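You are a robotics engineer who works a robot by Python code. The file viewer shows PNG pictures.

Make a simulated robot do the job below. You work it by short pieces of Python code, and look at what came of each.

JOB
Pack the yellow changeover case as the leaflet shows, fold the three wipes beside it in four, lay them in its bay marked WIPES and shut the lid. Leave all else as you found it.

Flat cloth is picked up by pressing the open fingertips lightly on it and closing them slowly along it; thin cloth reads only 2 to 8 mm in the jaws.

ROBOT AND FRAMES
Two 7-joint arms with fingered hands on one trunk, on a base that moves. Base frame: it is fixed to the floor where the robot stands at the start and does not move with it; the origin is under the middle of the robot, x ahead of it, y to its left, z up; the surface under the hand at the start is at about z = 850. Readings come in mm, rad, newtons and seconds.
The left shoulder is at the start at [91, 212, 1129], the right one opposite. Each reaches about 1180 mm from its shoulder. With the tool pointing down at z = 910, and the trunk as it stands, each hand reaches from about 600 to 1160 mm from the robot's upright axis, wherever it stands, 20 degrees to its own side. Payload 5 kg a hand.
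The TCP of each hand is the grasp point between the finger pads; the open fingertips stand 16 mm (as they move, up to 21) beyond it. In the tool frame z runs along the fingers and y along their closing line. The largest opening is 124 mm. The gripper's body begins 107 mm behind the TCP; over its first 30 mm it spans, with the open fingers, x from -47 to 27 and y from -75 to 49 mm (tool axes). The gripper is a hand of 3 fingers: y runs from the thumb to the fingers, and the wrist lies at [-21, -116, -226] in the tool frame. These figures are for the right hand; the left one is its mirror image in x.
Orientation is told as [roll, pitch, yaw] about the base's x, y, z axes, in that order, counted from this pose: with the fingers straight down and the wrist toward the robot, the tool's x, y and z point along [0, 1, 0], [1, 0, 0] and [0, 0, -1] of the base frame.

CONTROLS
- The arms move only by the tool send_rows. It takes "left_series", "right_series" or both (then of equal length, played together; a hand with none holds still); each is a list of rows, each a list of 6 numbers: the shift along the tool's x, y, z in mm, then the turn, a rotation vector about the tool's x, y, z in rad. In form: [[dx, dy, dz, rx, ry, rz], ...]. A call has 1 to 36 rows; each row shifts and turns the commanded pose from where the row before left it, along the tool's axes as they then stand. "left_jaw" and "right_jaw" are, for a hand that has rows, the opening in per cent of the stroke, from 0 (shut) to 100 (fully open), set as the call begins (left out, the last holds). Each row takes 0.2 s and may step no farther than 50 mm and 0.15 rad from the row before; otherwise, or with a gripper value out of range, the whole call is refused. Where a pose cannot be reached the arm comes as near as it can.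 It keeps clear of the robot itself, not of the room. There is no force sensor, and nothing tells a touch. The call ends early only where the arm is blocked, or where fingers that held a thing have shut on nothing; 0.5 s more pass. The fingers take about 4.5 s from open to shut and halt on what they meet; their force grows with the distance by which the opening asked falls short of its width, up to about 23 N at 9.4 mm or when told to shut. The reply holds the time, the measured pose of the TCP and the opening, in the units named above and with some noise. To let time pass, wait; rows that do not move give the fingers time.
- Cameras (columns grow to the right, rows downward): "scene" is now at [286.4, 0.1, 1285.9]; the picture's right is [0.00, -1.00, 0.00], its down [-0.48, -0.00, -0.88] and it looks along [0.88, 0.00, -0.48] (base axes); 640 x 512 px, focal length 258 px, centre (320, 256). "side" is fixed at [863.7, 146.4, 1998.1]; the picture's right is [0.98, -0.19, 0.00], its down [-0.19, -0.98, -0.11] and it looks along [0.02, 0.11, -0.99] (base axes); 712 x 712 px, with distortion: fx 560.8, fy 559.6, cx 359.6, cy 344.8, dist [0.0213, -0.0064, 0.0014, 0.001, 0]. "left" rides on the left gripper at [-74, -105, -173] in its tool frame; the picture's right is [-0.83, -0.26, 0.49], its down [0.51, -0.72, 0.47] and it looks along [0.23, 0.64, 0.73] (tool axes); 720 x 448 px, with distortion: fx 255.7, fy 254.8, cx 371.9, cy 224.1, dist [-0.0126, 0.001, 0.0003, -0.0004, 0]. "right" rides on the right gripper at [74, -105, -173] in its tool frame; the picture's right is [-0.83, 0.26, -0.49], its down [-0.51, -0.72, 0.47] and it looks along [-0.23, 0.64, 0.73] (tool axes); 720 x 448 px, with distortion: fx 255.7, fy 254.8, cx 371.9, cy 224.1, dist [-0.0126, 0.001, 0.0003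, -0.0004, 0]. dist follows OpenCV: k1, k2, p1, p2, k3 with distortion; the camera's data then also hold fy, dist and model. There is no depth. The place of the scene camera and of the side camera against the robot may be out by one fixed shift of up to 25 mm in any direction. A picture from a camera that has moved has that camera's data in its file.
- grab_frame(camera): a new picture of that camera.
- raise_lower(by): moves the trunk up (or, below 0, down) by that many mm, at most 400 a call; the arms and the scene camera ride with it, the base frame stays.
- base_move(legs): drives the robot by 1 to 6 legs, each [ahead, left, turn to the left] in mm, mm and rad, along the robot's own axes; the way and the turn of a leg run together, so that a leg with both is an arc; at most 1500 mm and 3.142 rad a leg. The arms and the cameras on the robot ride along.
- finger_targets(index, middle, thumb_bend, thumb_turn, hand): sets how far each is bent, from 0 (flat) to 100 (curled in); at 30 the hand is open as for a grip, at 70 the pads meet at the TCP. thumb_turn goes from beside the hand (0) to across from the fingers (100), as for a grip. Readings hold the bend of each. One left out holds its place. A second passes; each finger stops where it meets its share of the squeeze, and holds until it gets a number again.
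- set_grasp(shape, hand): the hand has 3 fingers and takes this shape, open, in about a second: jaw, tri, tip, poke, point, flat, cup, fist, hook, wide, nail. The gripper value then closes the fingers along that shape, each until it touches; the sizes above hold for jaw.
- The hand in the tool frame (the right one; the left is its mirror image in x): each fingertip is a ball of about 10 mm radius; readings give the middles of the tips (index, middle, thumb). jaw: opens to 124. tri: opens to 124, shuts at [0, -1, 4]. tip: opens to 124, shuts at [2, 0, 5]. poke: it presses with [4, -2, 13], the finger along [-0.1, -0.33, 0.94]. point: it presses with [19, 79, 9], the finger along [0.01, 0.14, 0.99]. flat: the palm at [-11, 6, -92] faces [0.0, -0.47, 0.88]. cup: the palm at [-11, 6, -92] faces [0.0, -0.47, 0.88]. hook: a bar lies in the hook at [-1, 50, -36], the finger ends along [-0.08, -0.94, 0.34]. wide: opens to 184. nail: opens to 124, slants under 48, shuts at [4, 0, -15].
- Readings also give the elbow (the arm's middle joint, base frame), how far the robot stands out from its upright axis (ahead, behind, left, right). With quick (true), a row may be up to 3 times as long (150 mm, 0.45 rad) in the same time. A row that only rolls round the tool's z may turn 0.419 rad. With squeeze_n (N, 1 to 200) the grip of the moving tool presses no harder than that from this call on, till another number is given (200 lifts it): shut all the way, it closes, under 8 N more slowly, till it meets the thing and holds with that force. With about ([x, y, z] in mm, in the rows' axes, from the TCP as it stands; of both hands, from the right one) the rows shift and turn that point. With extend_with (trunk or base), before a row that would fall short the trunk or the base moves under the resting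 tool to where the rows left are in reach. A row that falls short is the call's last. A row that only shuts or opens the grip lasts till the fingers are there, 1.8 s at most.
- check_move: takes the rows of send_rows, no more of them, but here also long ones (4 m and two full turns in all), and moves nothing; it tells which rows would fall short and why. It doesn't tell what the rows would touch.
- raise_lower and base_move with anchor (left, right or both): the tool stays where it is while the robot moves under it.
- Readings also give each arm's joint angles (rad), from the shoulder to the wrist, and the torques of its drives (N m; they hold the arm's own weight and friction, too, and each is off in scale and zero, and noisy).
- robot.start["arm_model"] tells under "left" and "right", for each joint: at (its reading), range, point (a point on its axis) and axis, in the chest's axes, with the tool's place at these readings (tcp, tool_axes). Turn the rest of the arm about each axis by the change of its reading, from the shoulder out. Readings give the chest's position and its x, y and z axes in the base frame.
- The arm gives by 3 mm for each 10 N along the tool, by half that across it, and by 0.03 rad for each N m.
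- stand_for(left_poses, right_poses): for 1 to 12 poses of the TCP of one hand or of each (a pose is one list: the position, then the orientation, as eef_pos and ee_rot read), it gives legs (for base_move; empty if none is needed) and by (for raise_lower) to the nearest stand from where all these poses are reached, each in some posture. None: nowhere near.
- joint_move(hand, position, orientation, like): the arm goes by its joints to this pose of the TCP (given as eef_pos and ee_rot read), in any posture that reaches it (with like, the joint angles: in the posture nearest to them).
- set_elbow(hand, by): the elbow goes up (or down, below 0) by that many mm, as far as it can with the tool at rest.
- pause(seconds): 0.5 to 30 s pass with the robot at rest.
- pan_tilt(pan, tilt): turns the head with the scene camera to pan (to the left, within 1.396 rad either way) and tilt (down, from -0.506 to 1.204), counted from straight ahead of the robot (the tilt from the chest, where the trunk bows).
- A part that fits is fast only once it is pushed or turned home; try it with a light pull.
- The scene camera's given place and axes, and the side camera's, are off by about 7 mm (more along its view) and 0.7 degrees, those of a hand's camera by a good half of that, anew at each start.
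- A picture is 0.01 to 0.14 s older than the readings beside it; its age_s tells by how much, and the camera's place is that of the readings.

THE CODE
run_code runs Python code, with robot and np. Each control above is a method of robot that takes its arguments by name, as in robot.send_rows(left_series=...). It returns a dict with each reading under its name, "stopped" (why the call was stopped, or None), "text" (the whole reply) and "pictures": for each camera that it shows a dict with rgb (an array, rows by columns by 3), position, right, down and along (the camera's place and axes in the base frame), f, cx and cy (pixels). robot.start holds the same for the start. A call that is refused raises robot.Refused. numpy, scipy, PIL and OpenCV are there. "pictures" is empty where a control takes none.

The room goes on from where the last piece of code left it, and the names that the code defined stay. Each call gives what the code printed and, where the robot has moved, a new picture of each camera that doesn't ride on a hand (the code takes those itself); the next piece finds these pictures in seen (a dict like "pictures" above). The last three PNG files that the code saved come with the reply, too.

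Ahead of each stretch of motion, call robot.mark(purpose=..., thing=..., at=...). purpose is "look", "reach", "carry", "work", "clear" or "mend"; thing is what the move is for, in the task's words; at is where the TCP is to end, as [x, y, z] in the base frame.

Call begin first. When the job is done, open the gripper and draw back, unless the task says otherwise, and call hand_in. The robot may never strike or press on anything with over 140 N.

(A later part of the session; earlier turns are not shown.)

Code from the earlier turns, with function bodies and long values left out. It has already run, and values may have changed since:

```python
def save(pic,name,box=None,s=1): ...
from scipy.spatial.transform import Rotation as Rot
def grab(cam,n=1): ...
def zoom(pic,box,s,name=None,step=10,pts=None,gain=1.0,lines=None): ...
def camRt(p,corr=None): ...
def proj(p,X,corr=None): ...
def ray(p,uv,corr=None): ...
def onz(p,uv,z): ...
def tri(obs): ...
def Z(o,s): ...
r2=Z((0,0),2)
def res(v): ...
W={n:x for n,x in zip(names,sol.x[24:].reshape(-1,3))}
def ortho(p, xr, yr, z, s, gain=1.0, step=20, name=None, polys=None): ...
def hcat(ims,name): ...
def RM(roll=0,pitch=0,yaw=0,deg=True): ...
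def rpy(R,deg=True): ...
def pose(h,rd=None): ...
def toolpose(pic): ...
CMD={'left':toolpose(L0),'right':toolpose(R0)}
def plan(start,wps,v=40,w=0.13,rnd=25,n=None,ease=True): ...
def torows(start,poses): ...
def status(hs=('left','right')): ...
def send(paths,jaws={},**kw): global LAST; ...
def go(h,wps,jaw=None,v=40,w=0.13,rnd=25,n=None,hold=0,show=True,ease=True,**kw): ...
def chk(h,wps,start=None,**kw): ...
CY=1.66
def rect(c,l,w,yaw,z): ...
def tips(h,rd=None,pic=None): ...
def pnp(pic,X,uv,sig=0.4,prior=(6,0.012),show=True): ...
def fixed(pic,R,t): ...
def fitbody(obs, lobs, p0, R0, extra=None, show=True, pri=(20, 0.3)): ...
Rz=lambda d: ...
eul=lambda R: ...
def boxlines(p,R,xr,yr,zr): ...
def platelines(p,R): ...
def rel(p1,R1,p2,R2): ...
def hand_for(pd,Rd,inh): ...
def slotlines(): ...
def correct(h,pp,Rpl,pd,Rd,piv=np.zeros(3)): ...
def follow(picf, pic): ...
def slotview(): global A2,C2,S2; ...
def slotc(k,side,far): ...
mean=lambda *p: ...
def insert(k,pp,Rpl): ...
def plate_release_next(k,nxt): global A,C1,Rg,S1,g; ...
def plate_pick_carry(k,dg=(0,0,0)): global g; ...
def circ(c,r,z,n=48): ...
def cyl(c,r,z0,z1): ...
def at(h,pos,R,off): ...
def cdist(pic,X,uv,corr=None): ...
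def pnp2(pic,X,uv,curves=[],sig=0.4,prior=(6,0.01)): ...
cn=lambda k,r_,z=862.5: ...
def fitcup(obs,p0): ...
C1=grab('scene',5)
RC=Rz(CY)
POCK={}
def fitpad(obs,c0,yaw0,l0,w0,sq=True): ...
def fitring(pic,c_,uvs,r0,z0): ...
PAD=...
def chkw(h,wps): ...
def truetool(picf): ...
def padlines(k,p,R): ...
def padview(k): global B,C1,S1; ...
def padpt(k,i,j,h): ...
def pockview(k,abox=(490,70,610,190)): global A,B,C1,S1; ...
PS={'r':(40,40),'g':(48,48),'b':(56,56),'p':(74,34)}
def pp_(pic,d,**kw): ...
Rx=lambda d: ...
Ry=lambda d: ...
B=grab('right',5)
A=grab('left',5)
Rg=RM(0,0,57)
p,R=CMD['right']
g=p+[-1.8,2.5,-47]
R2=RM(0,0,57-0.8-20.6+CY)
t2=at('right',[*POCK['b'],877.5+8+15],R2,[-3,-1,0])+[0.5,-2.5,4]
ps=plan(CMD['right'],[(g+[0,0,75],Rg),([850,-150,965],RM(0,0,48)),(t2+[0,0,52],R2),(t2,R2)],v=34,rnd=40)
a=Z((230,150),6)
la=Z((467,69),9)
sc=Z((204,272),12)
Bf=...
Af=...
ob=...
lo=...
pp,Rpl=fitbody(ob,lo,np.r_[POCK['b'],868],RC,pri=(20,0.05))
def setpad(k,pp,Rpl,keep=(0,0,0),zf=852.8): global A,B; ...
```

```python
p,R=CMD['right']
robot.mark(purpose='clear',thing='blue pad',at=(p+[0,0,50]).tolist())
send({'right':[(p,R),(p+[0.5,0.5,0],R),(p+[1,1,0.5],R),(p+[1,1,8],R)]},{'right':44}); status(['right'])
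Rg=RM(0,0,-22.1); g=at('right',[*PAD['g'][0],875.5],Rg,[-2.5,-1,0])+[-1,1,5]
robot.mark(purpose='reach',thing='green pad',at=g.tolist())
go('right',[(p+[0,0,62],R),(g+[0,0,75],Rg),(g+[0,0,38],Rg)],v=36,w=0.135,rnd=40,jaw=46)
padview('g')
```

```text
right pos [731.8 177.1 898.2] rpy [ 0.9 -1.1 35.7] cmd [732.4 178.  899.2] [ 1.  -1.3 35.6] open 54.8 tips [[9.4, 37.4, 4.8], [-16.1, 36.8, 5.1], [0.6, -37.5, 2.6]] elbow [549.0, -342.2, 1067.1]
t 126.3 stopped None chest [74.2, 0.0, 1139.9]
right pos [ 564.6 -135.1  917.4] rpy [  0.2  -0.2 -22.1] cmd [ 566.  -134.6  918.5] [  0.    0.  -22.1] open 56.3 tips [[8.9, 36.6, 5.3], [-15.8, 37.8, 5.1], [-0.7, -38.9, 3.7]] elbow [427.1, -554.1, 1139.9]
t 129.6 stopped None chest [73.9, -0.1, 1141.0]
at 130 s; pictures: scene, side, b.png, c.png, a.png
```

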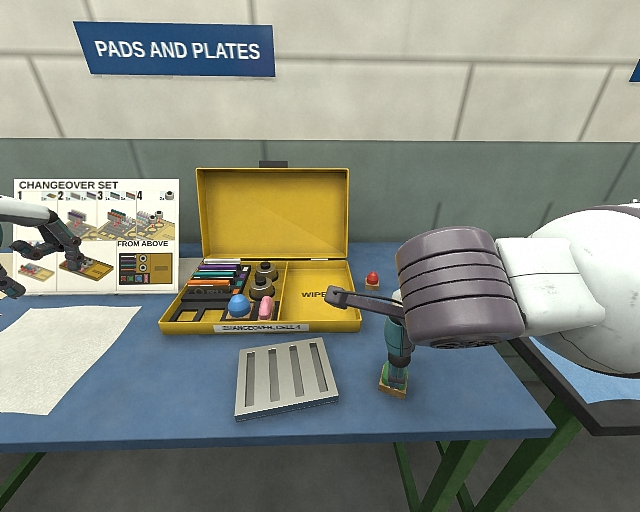

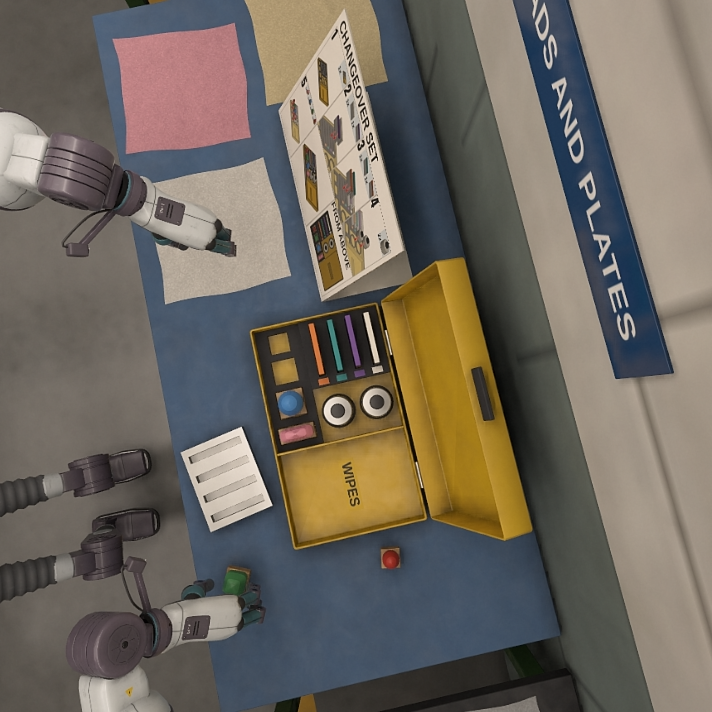

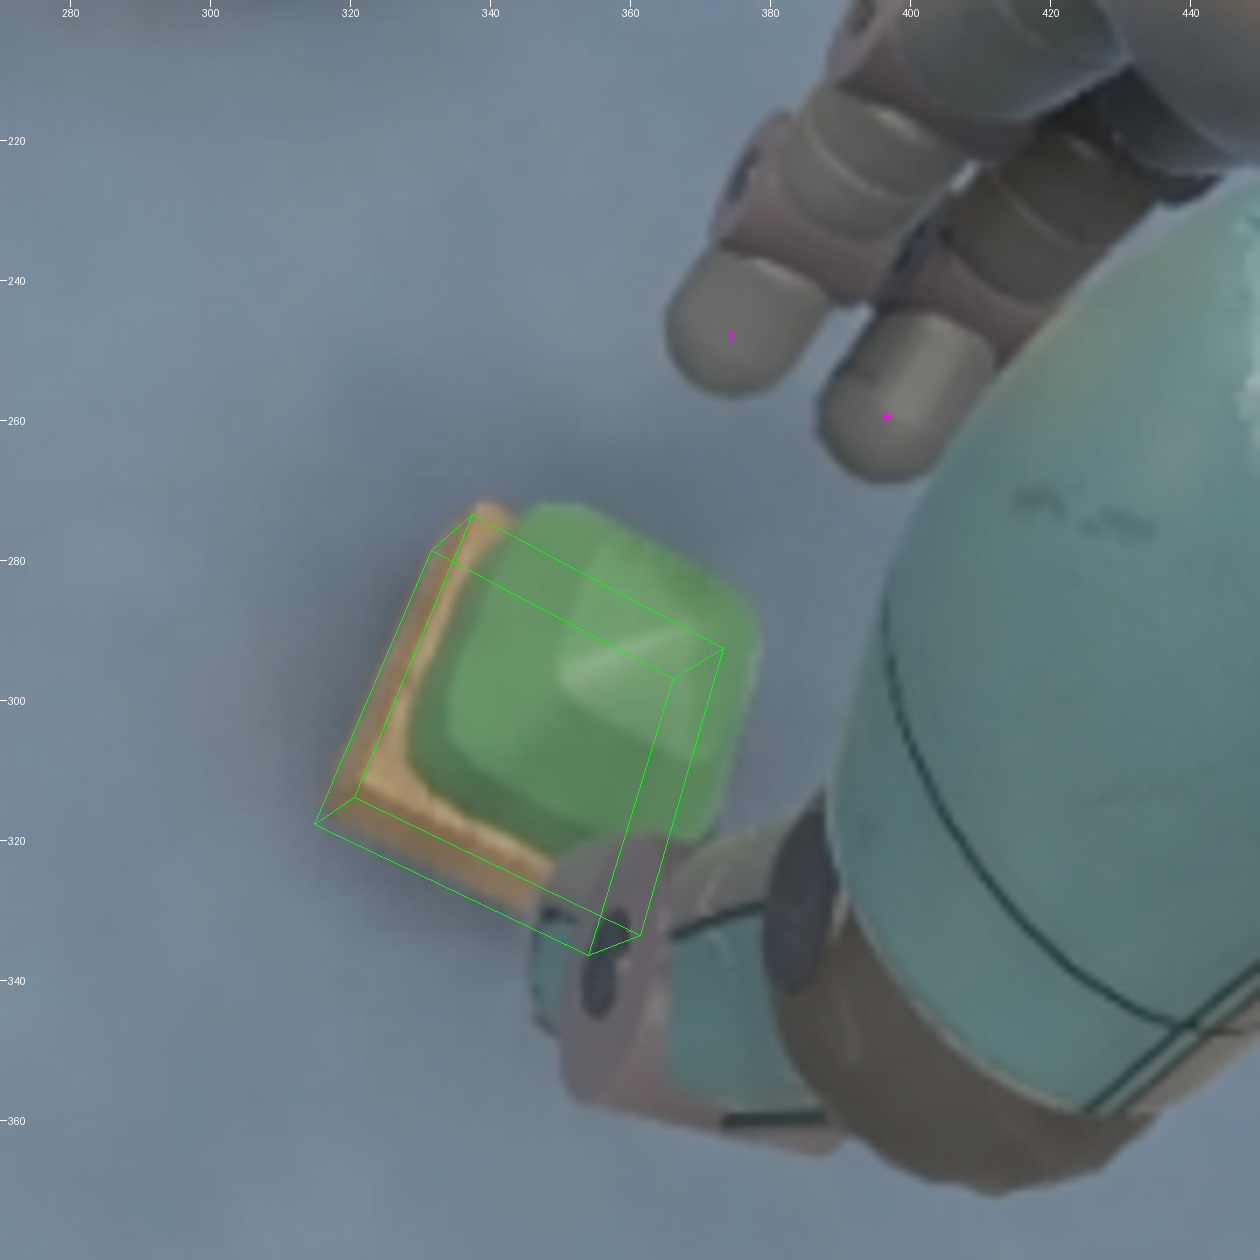

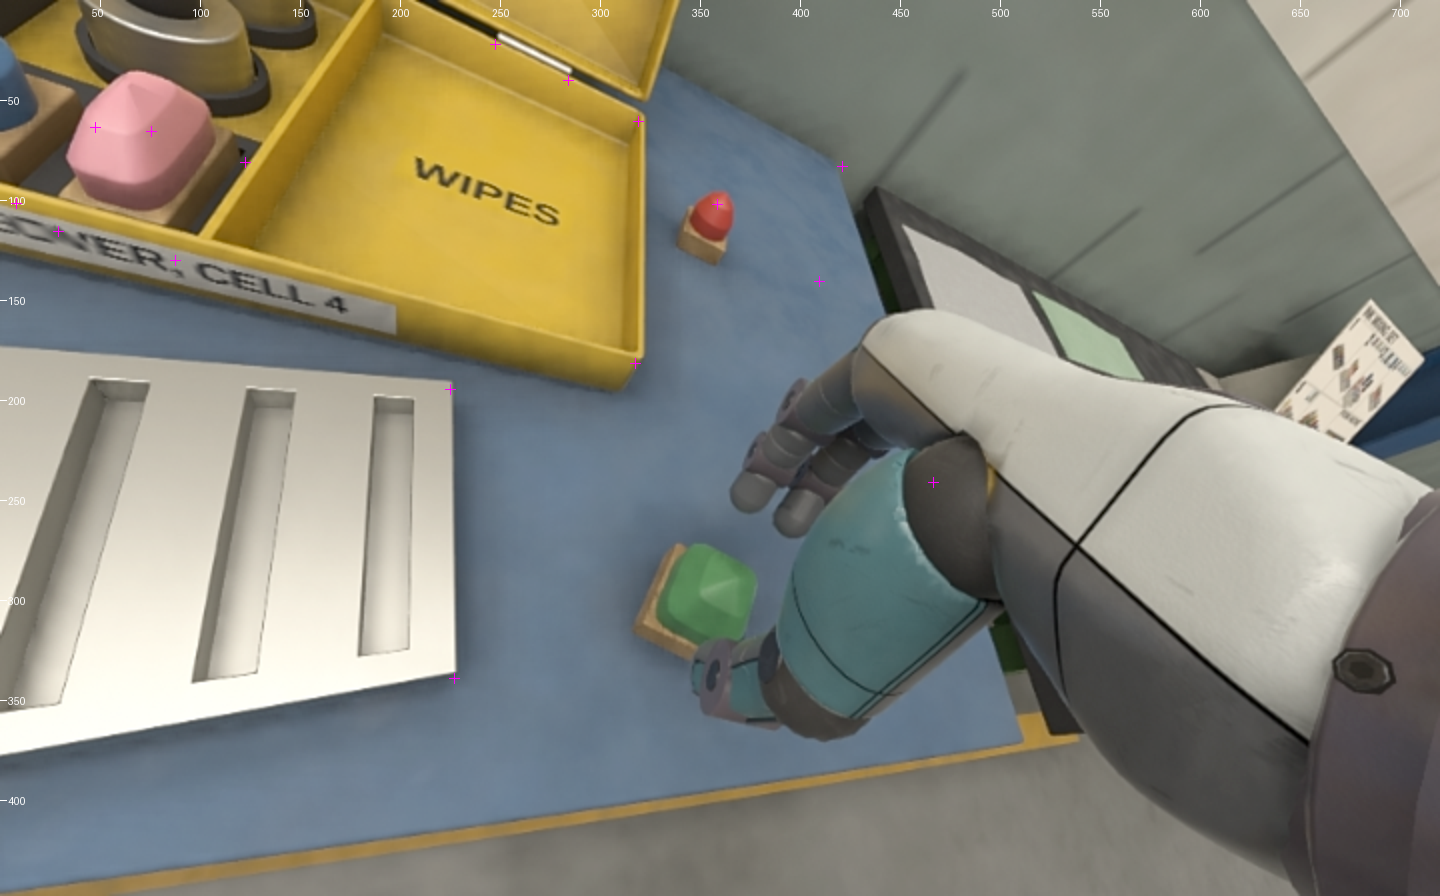

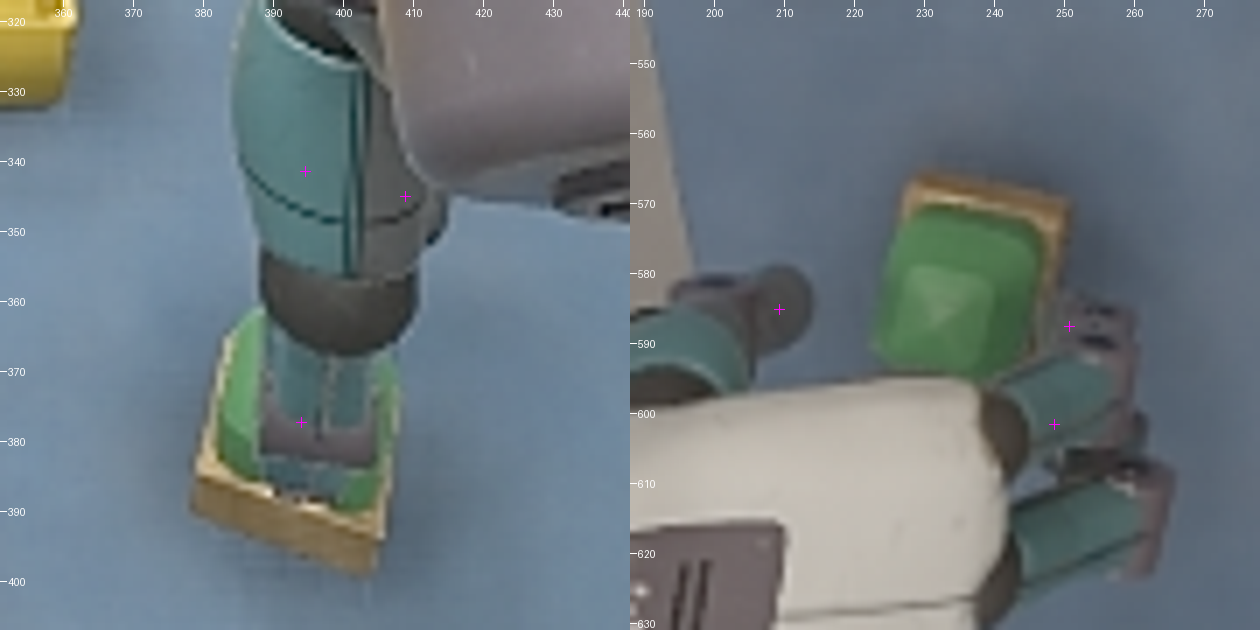

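```python
a=Z((270,200),7)
Bf=pnp2(B,[padpt('g',1,1,1),padpt('g',-1,1,1),padpt('g',-1,1,0),W['BR'],W['FR'],W['h2a'],W['h2b'],W['kBR'],W['kFR'],padpt('r',-1,-1,0)],
 [a(483,498),a(363,783),a(322,810),r2(641,115),r2(639,356),r2(498,36),r2(571,71),r2(452,381),r2(456,673),r2(717,265)])
pt,Rt=truetool(Bf); print(pt-toolpose(B)[0],rpy(Rt),pt)
want=at('right',[*PAD['g'][0],875.5],Rg,[-3,-1,0]); p,R=CMD['right']; g=p+(want-pt); print(g)
assert abs(g[2]-880.5)<3.5
go('right',[(g+[0,0,22],Rg),(g,Rg)],v=13,rnd=10,jaw=43)
go('right',[(g,Rg)],jaw=0,n=1,squeeze_n=10)
robot.mark(purpose='carry',thing='green pad',at=[*POCK['g'],888])
R2=RM(0,0,CY)
t2=at('right',[*POCK['g'],875.5+8+16],R2,[-3,-1,0])+[3.5,-3,5]
ps=plan(CMD['right'],[(g+[0,0,80],Rg),(t2+[0,0,58],R2),(t2,R2)],v=34,rnd=40)
send({'right':[(g+[0,0,4],Rg)]+ps}); status(['right'])
pockview('g')
zoom(B,(220,150,440,380),6,'b.png',20,gain=1.6)
```

```text
pnp err [0.2 0.4 0.3 0.5 0.3 0.4 0.4 0.6 0.2 0.7] [] cam shift [-0.2 -0.6 -4.1] rot [0.1 0.2 0.1]
[-0.8 -0.2 -4.3] [  0.1  -0.  -21.8] [ 563.5 -135.   913.1]
[ 569.6 -134.6  880.9]
right pos [ 568.9 -135.1  879.9] rpy [  0.2  -0.1 -22.1] cmd [ 569.6 -134.6  880.9] [  0.    0.  -22.1] open 53.9 tips [[9.4, 35.8, 4.5], [-15.9, 35.9, 5.1], [0.0, -38.3, 3.1]] elbow [427.0, -554.0, 1121.0]
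t 130.8 stopped None chest [74.3, -0.2, 1140.8]
right pos [ 568.7 -135.1  880.2] rpy [  0.2  -0.1 -22.1] cmd [ 569.6 -134.6  880.9] [  0.    0.  -22.1] open 34.3 tips [[8.1, 25.7, 5.0], [-16.2, 24.7, 3.7], [0.0, -29.0, 2.4]] elbow [427.0, -554.0, 1121.0]
t 132.5 stopped None chest [74.2, -0.1, 1140.8]
right pos [731.3 244.4 903. ] rpy [-0.1 -0.2  1.7] cmd [731.7 244.6 904.5] [0.  0.  1.7] open 34.3 tips [[8.1, 25.7, 5.0], [-16.2, 24.7, 3.7], [-0.7, -29.0, 3.5]] elbow [570.1, -220.0, 1147.8]
t 136.8 stopped None chest [74.0, 0.2, 1141.7]
scene origin 175 272 left origin 438 102
at 137 s; pictures: scene, side, a.png, c.png, b.png
```

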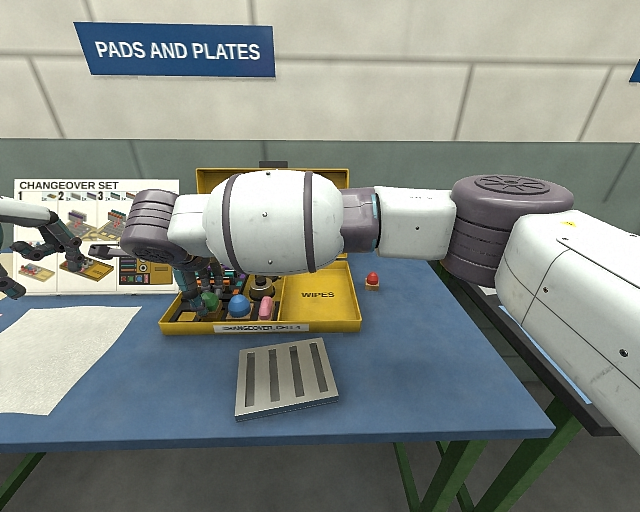

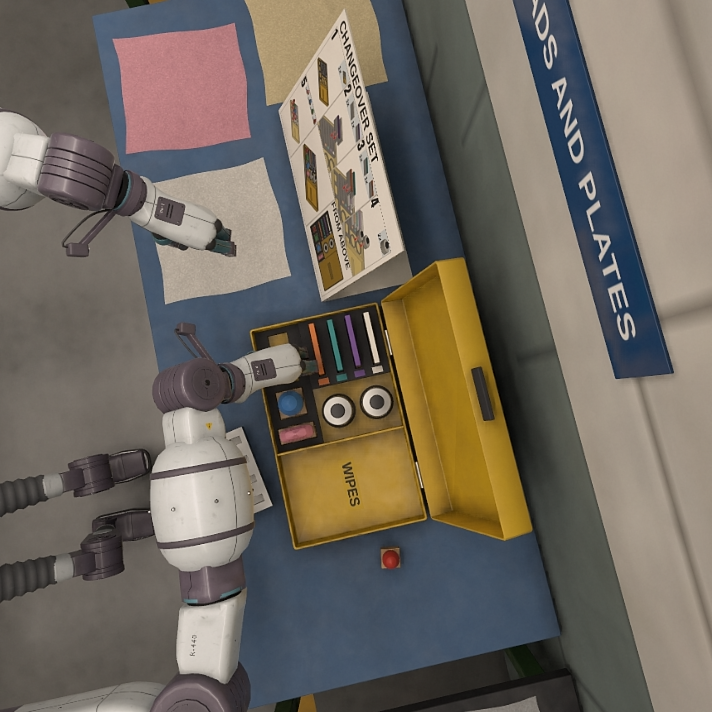

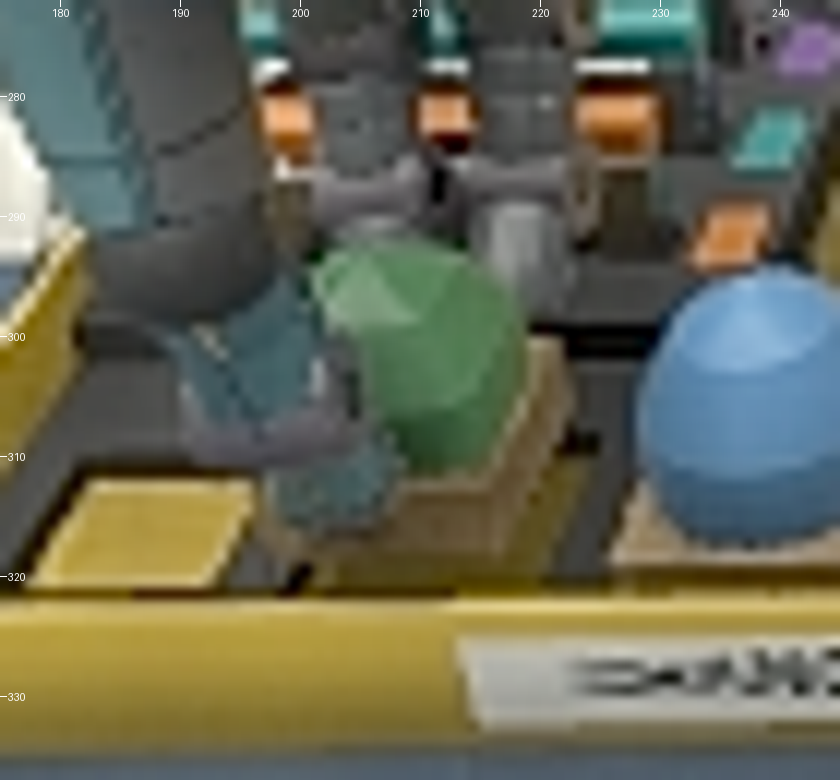

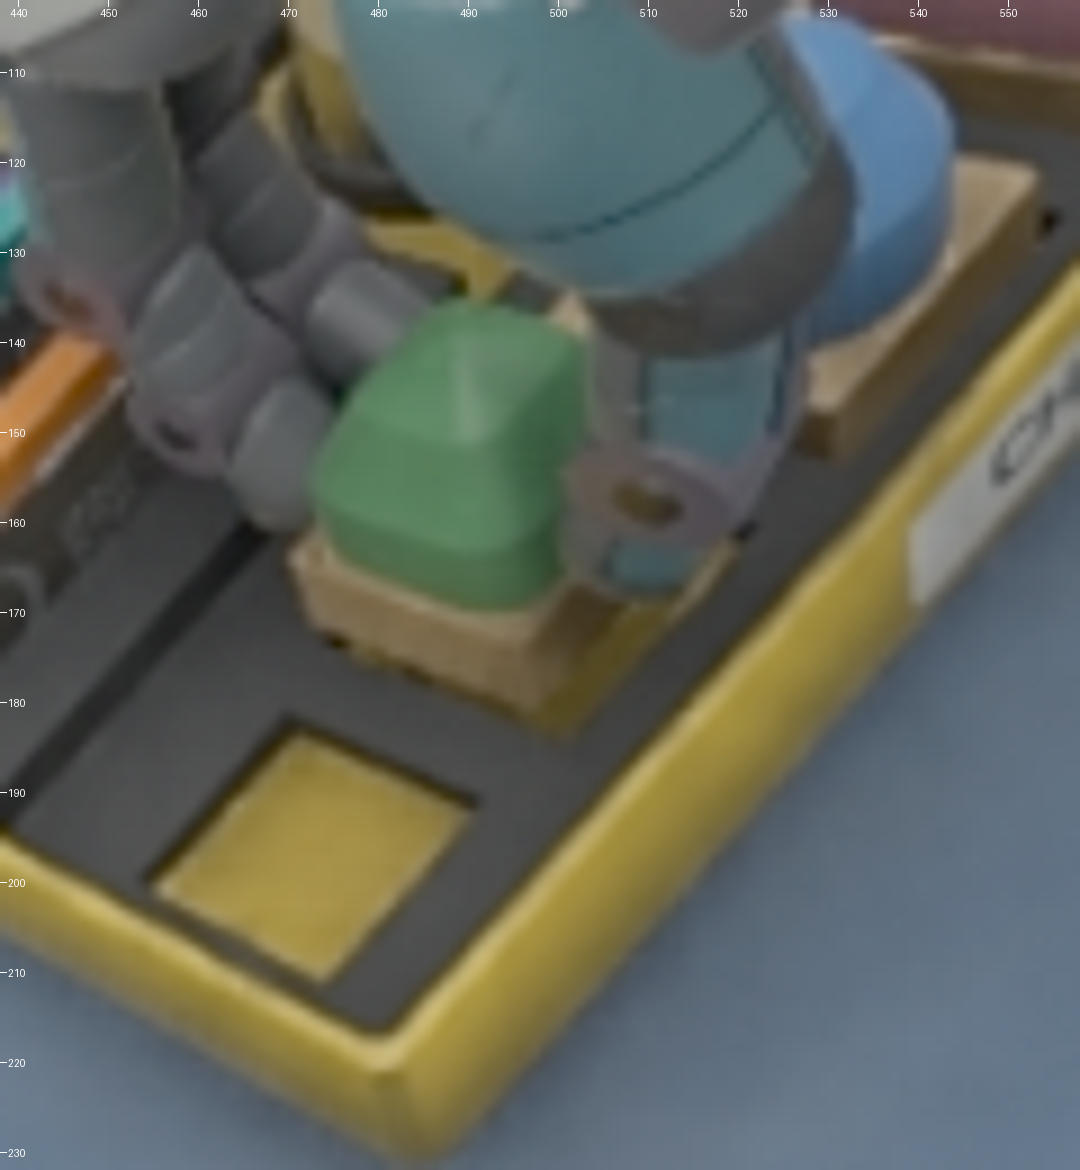

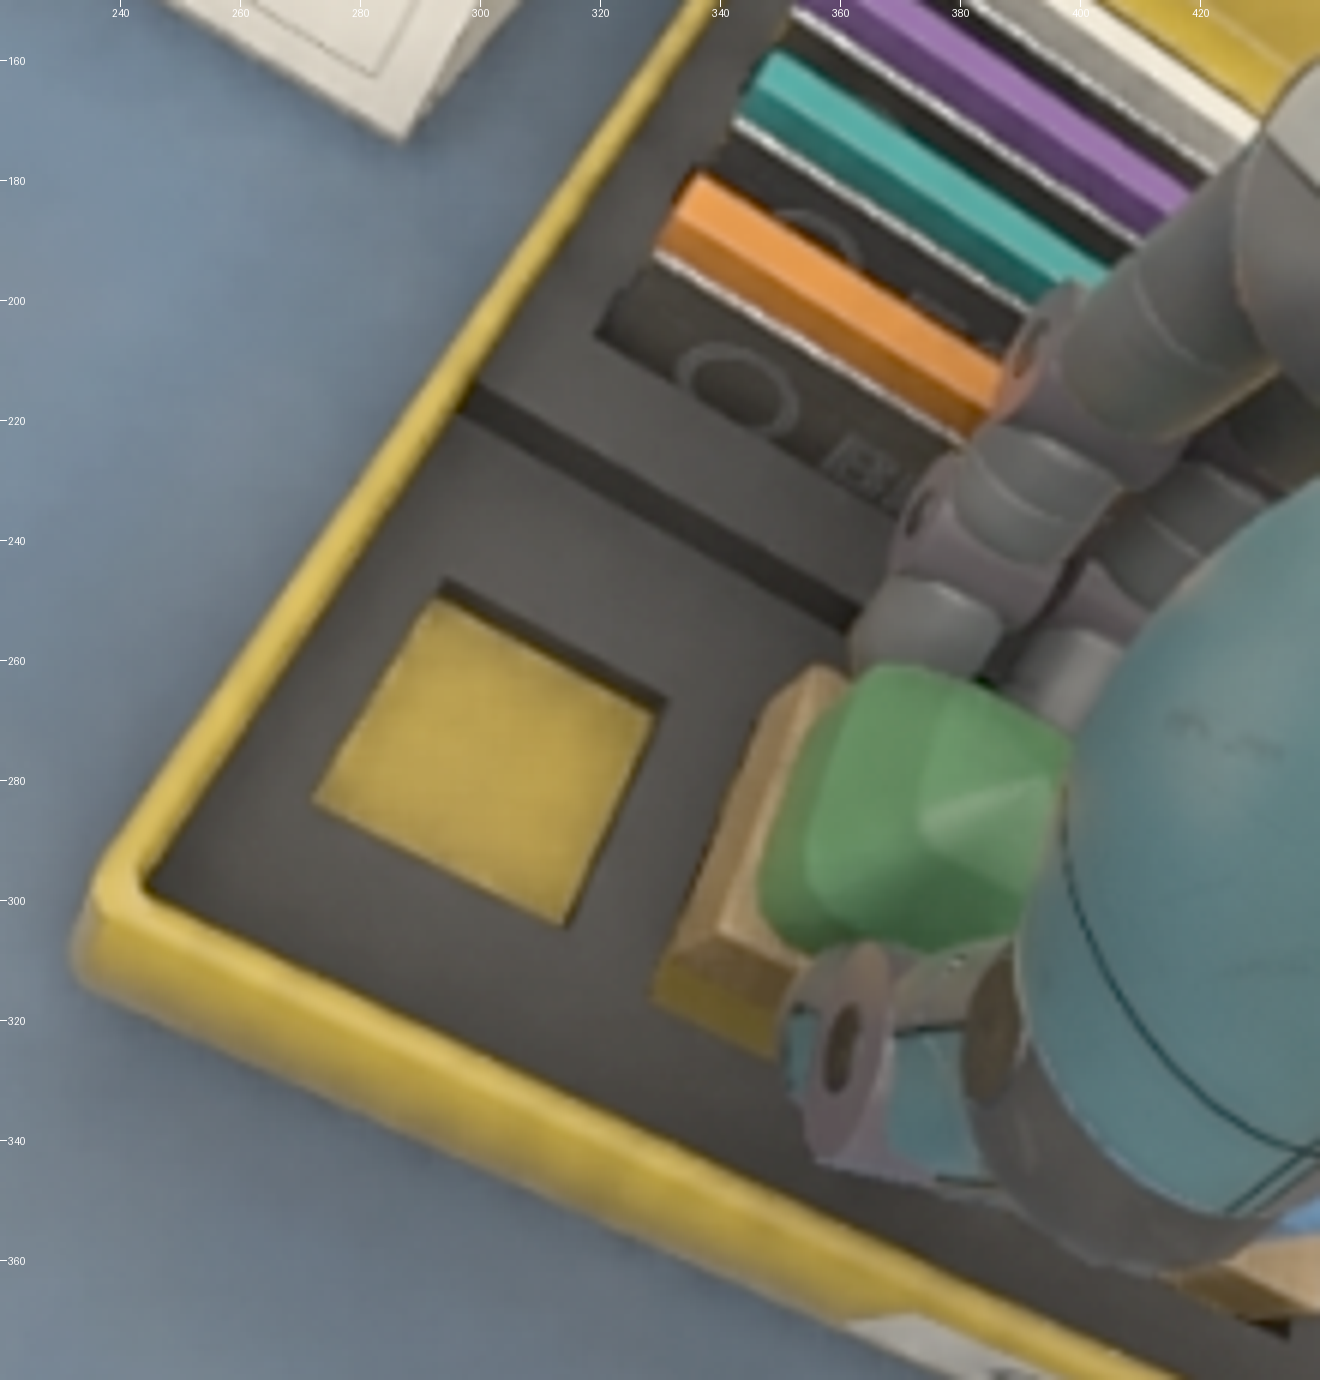

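```python
a=Z((220,150),6);la=Z((438,102),9);sc=Z((175,272),12)
W['oFL']=slotc('orange',1,-1)
Bf=pp_(B,{'rFL':a(310,799),'rBL':a(443,575),'rBR':a(671,699),'rFR':a(568,928),'gFL':a(650,997),'FL':a(118,890),'oFL':a(592,333),'bFR':a(1288,1340)})
Af=pp_(A,{'rBL':la(142,883),'rBR':la(287,711),'rFR':la(482,801),'rFL':la(323,985),'gFL':la(562,744),'gFR':la(762,527),'bFR':la(1064,214),'FL':la(383,1052),'gBL':la(318,644)})
ob=[(Bf,(-22,22,16),a(720,932)),(Bf,(-22,22,0),a(670,964)),(Bf,(22,22,16),a(817,662)),(Bf,(22,22,0),a(762,710)),(Af,(22,22,16),la(288,560)),(Af,(22,22,0),la(311,628)),(Af,(-22,22,0),la(540,714)),(Af,(-22,22,16),la(531,645)),
(C1,(-22,-22,16),sc(490,484)),(C1,(-22,-22,0),sc(503,551)),(C1,(22,-22,16),sc(560,338)),(C1,(-22,22,0),sc(272,556))]
lo=[(Bf,(-22,22,16),(-22,-22,16),a(800,972)),(Bf,(-22,22,0),(-22,-22,0),a(775,1017))]
pp,Rpl=fitbody(ob,lo,np.r_[POCK['g'],868],RC,pri=(20,0.05))
print(pp,eul(RC.T@Rpl),POCK['g'])
hcat([zoom(Bf,(315,245,410,335),7,None,20,gain=1.6,lines=[proj(Bf,x) for x in boxlines(pp,Rpl,(-22,22),(-22,22),(0,16))+[rect(POCK['g'],48,48,CY,858.9)]]),
zoom(Af,(455,130,535,195),9,None,20,gain=1.8,lines=[proj(Af,x) for x in boxlines(pp,Rpl,(-22,22),(-22,22),(0,16))+[rect(POCK['g'],48,48,CY,858.9)]])],'a.png')
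```

```text
pnp err [0.1 0.4 0.3 0.5 1.  0.2 0.2 0. ] [] cam shift [-3.2  6.4 -4.6] rot [ 0.  -0.1  0. ]
pnp err [1.  0.2 0.6 0.3 0.3 0.4 0.2 0.5 0.1] [] cam shift [-5.9 -1.4 -1.7] rot [ 0.4 -0.3 -0.1]
res [-0.   0.1  0.1  0.1 -0.8  0.3  0.4 -0.9  0.2  0.4  0.1 -0.4  0.1 -0.6 -0.7 -0.  -0.1  0.2  0.   0.3 -0.1  0.2 -0.8  0.2  0.   0.3  0.   0.1 -0.   0.1  0.2
  0.1]
[727.5 247.7 867.7] [0.6 1.7 0.9] [727.3 244.6]
at 137 s; pictures: a.png
```

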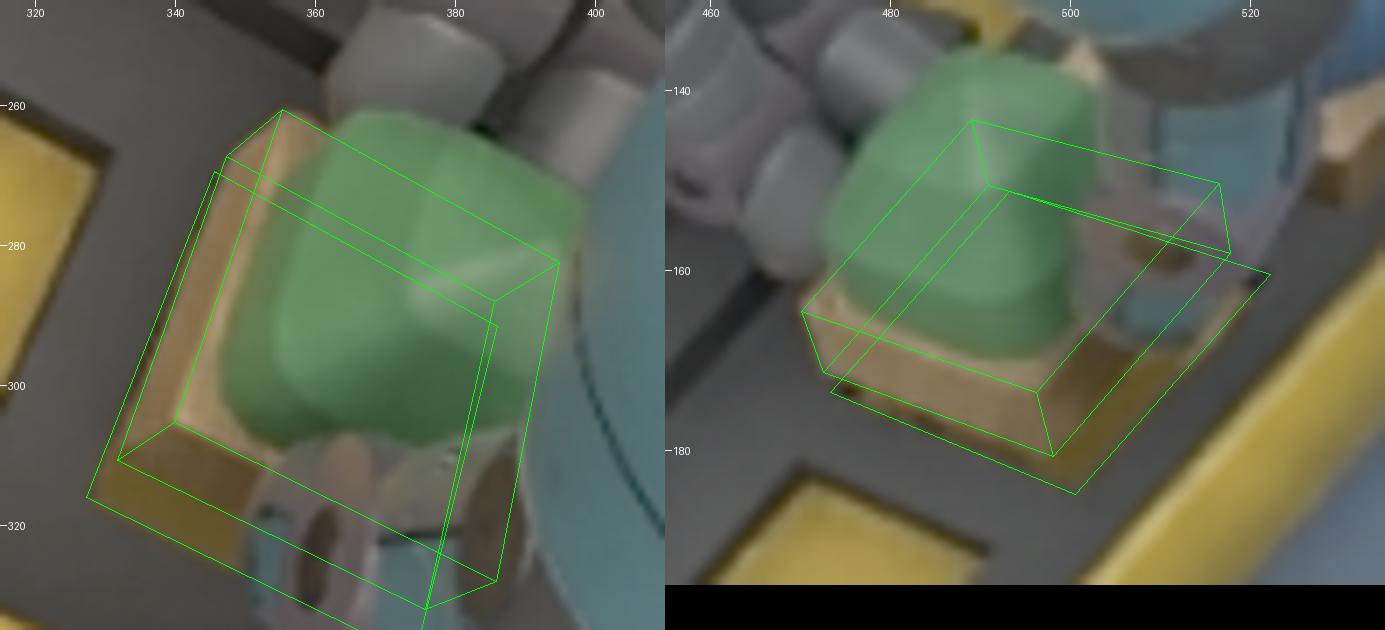

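```python
setpad('g',pp,Rpl,keep=(0.3,0.7,0))
```

```text
right pos [730.2 240.6 888.5] rpy [-0.1 -0.8  0.6] cmd [730.8 241.7 889.7] [-0.3 -1.   0.7] open 34.3 tips [[8.1, 25.7, 5.0], [-16.2, 24.7, 3.7], [-0.7, -29.0, 3.5]] elbow [570.0, -222.0, 1138.8]
t 139.0 stopped None chest [74.3, 0.1, 1141.6]
[726.6 243.9 853.6] [ 0.7  1.1 -0.1]
at 139 s; pictures: scene, side, b.png
```

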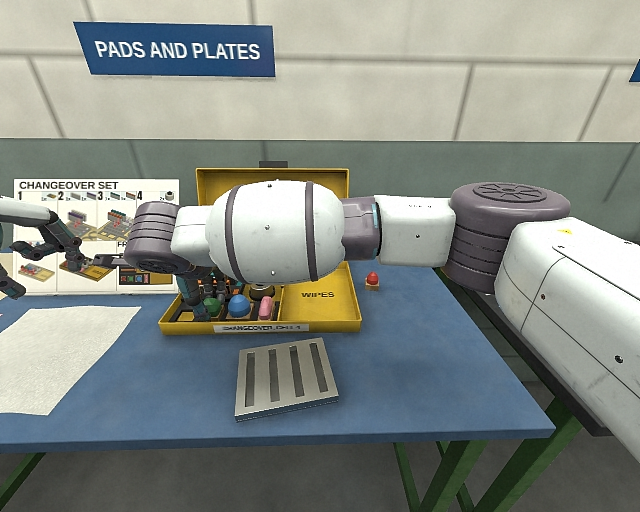

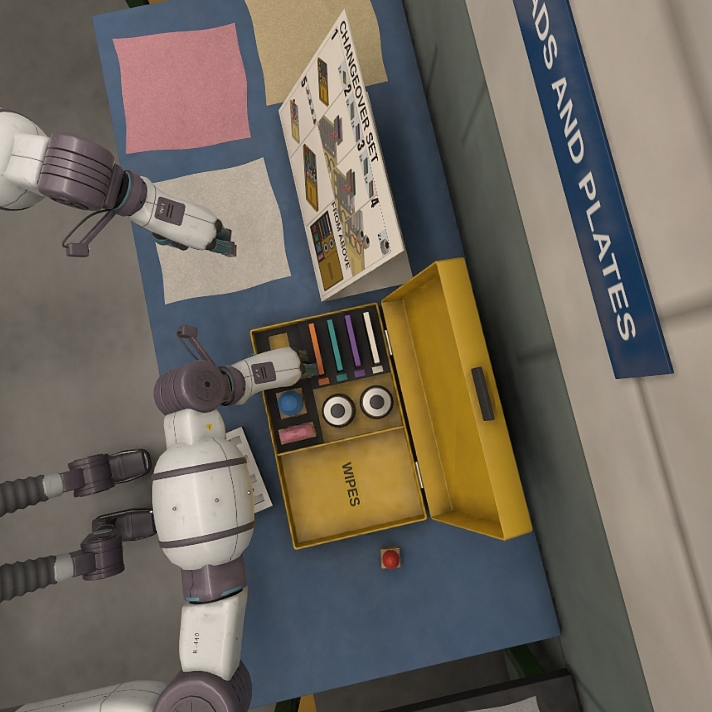

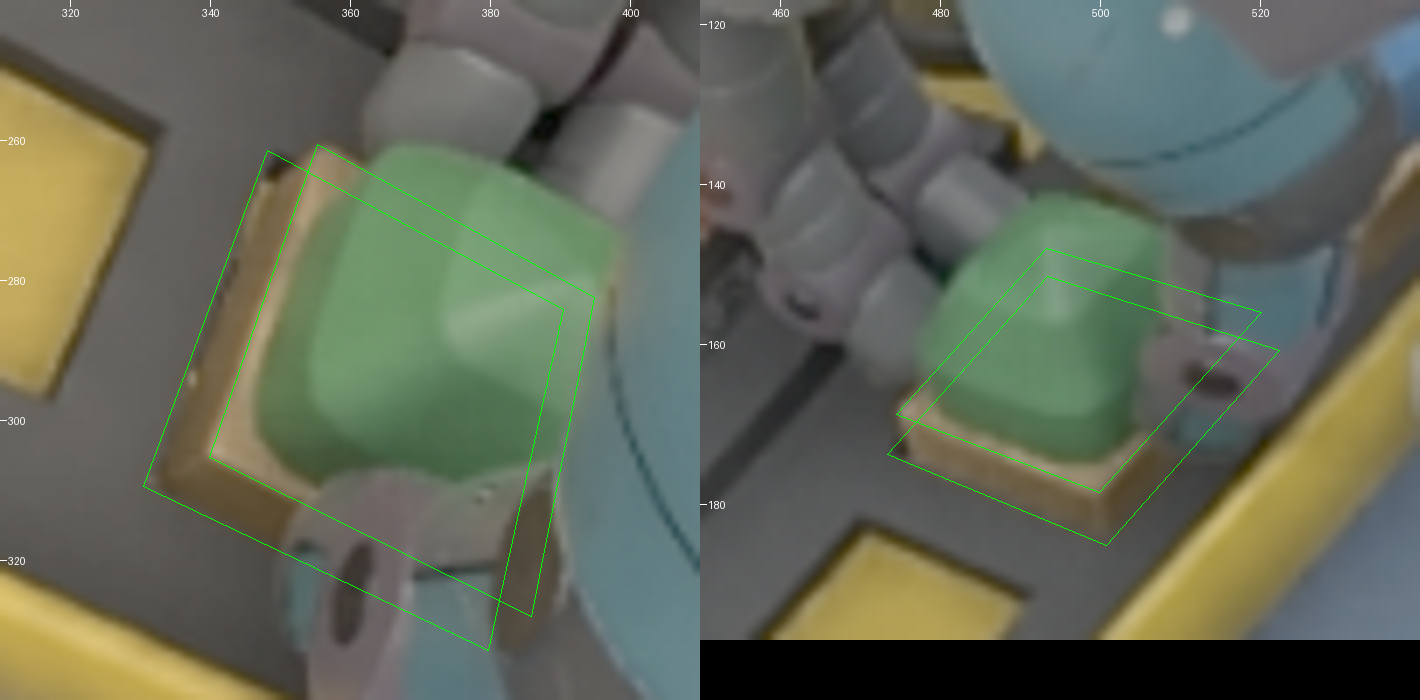

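```python
p,R=CMD['right']
robot.mark(purpose='clear',thing='green pad',at=(p+[0,0,50]).tolist())
send({'right':[(p+[0.5,0,0],R),(p+[1.5,0,0],R),(p+[2,0,0.5],R),(p+[2,0,8],R)]},{'right':37}); status(['right'])
Rg=RM(0,0,-9); g=at('right',[*PAD['r'][0],874],Rg,[-3.5,-1.5,0])+[-1,1.5,5]
robot.mark(purpose='reach',thing='red pad',at=g.tolist())
go('right',[(p+[0,0,66],R),(g+[0,0,75],Rg),(g+[0,0,34],Rg)],v=36,w=0.135,rnd=40)
padview('r')
```

```text
right pos [732.2 240.6 896.2] rpy [-0.1 -0.8  0.6] cmd [732.8 241.7 897.7] [-0.3 -1.   0.7] open 45.8 tips [[7.7, 32.2, 4.3], [-16.1, 32.0, 5.5], [0.1, -33.8, 3.6]] elbow [570.0, -222.0, 1141.8]
t 141.1 stopped None chest [74.2, 0.1, 1141.6]
right pos [ 865.8 -148.3  911.9] rpy [ 0.1  0.  -8.7] cmd [ 865.9 -147.4  913. ] [ 0.  0. -9.] open 46.0 tips [[7.7, 32.2, 4.3], [-16.1, 32.0, 5.5], [0.1, -33.8, 3.6]] elbow [474.1, -499.9, 1140.2]
t 144.8 stopped None chest [74.2, -0.1, 1140.9]
at 145 s; pictures: scene, side, b.png, c.png, a.png
```

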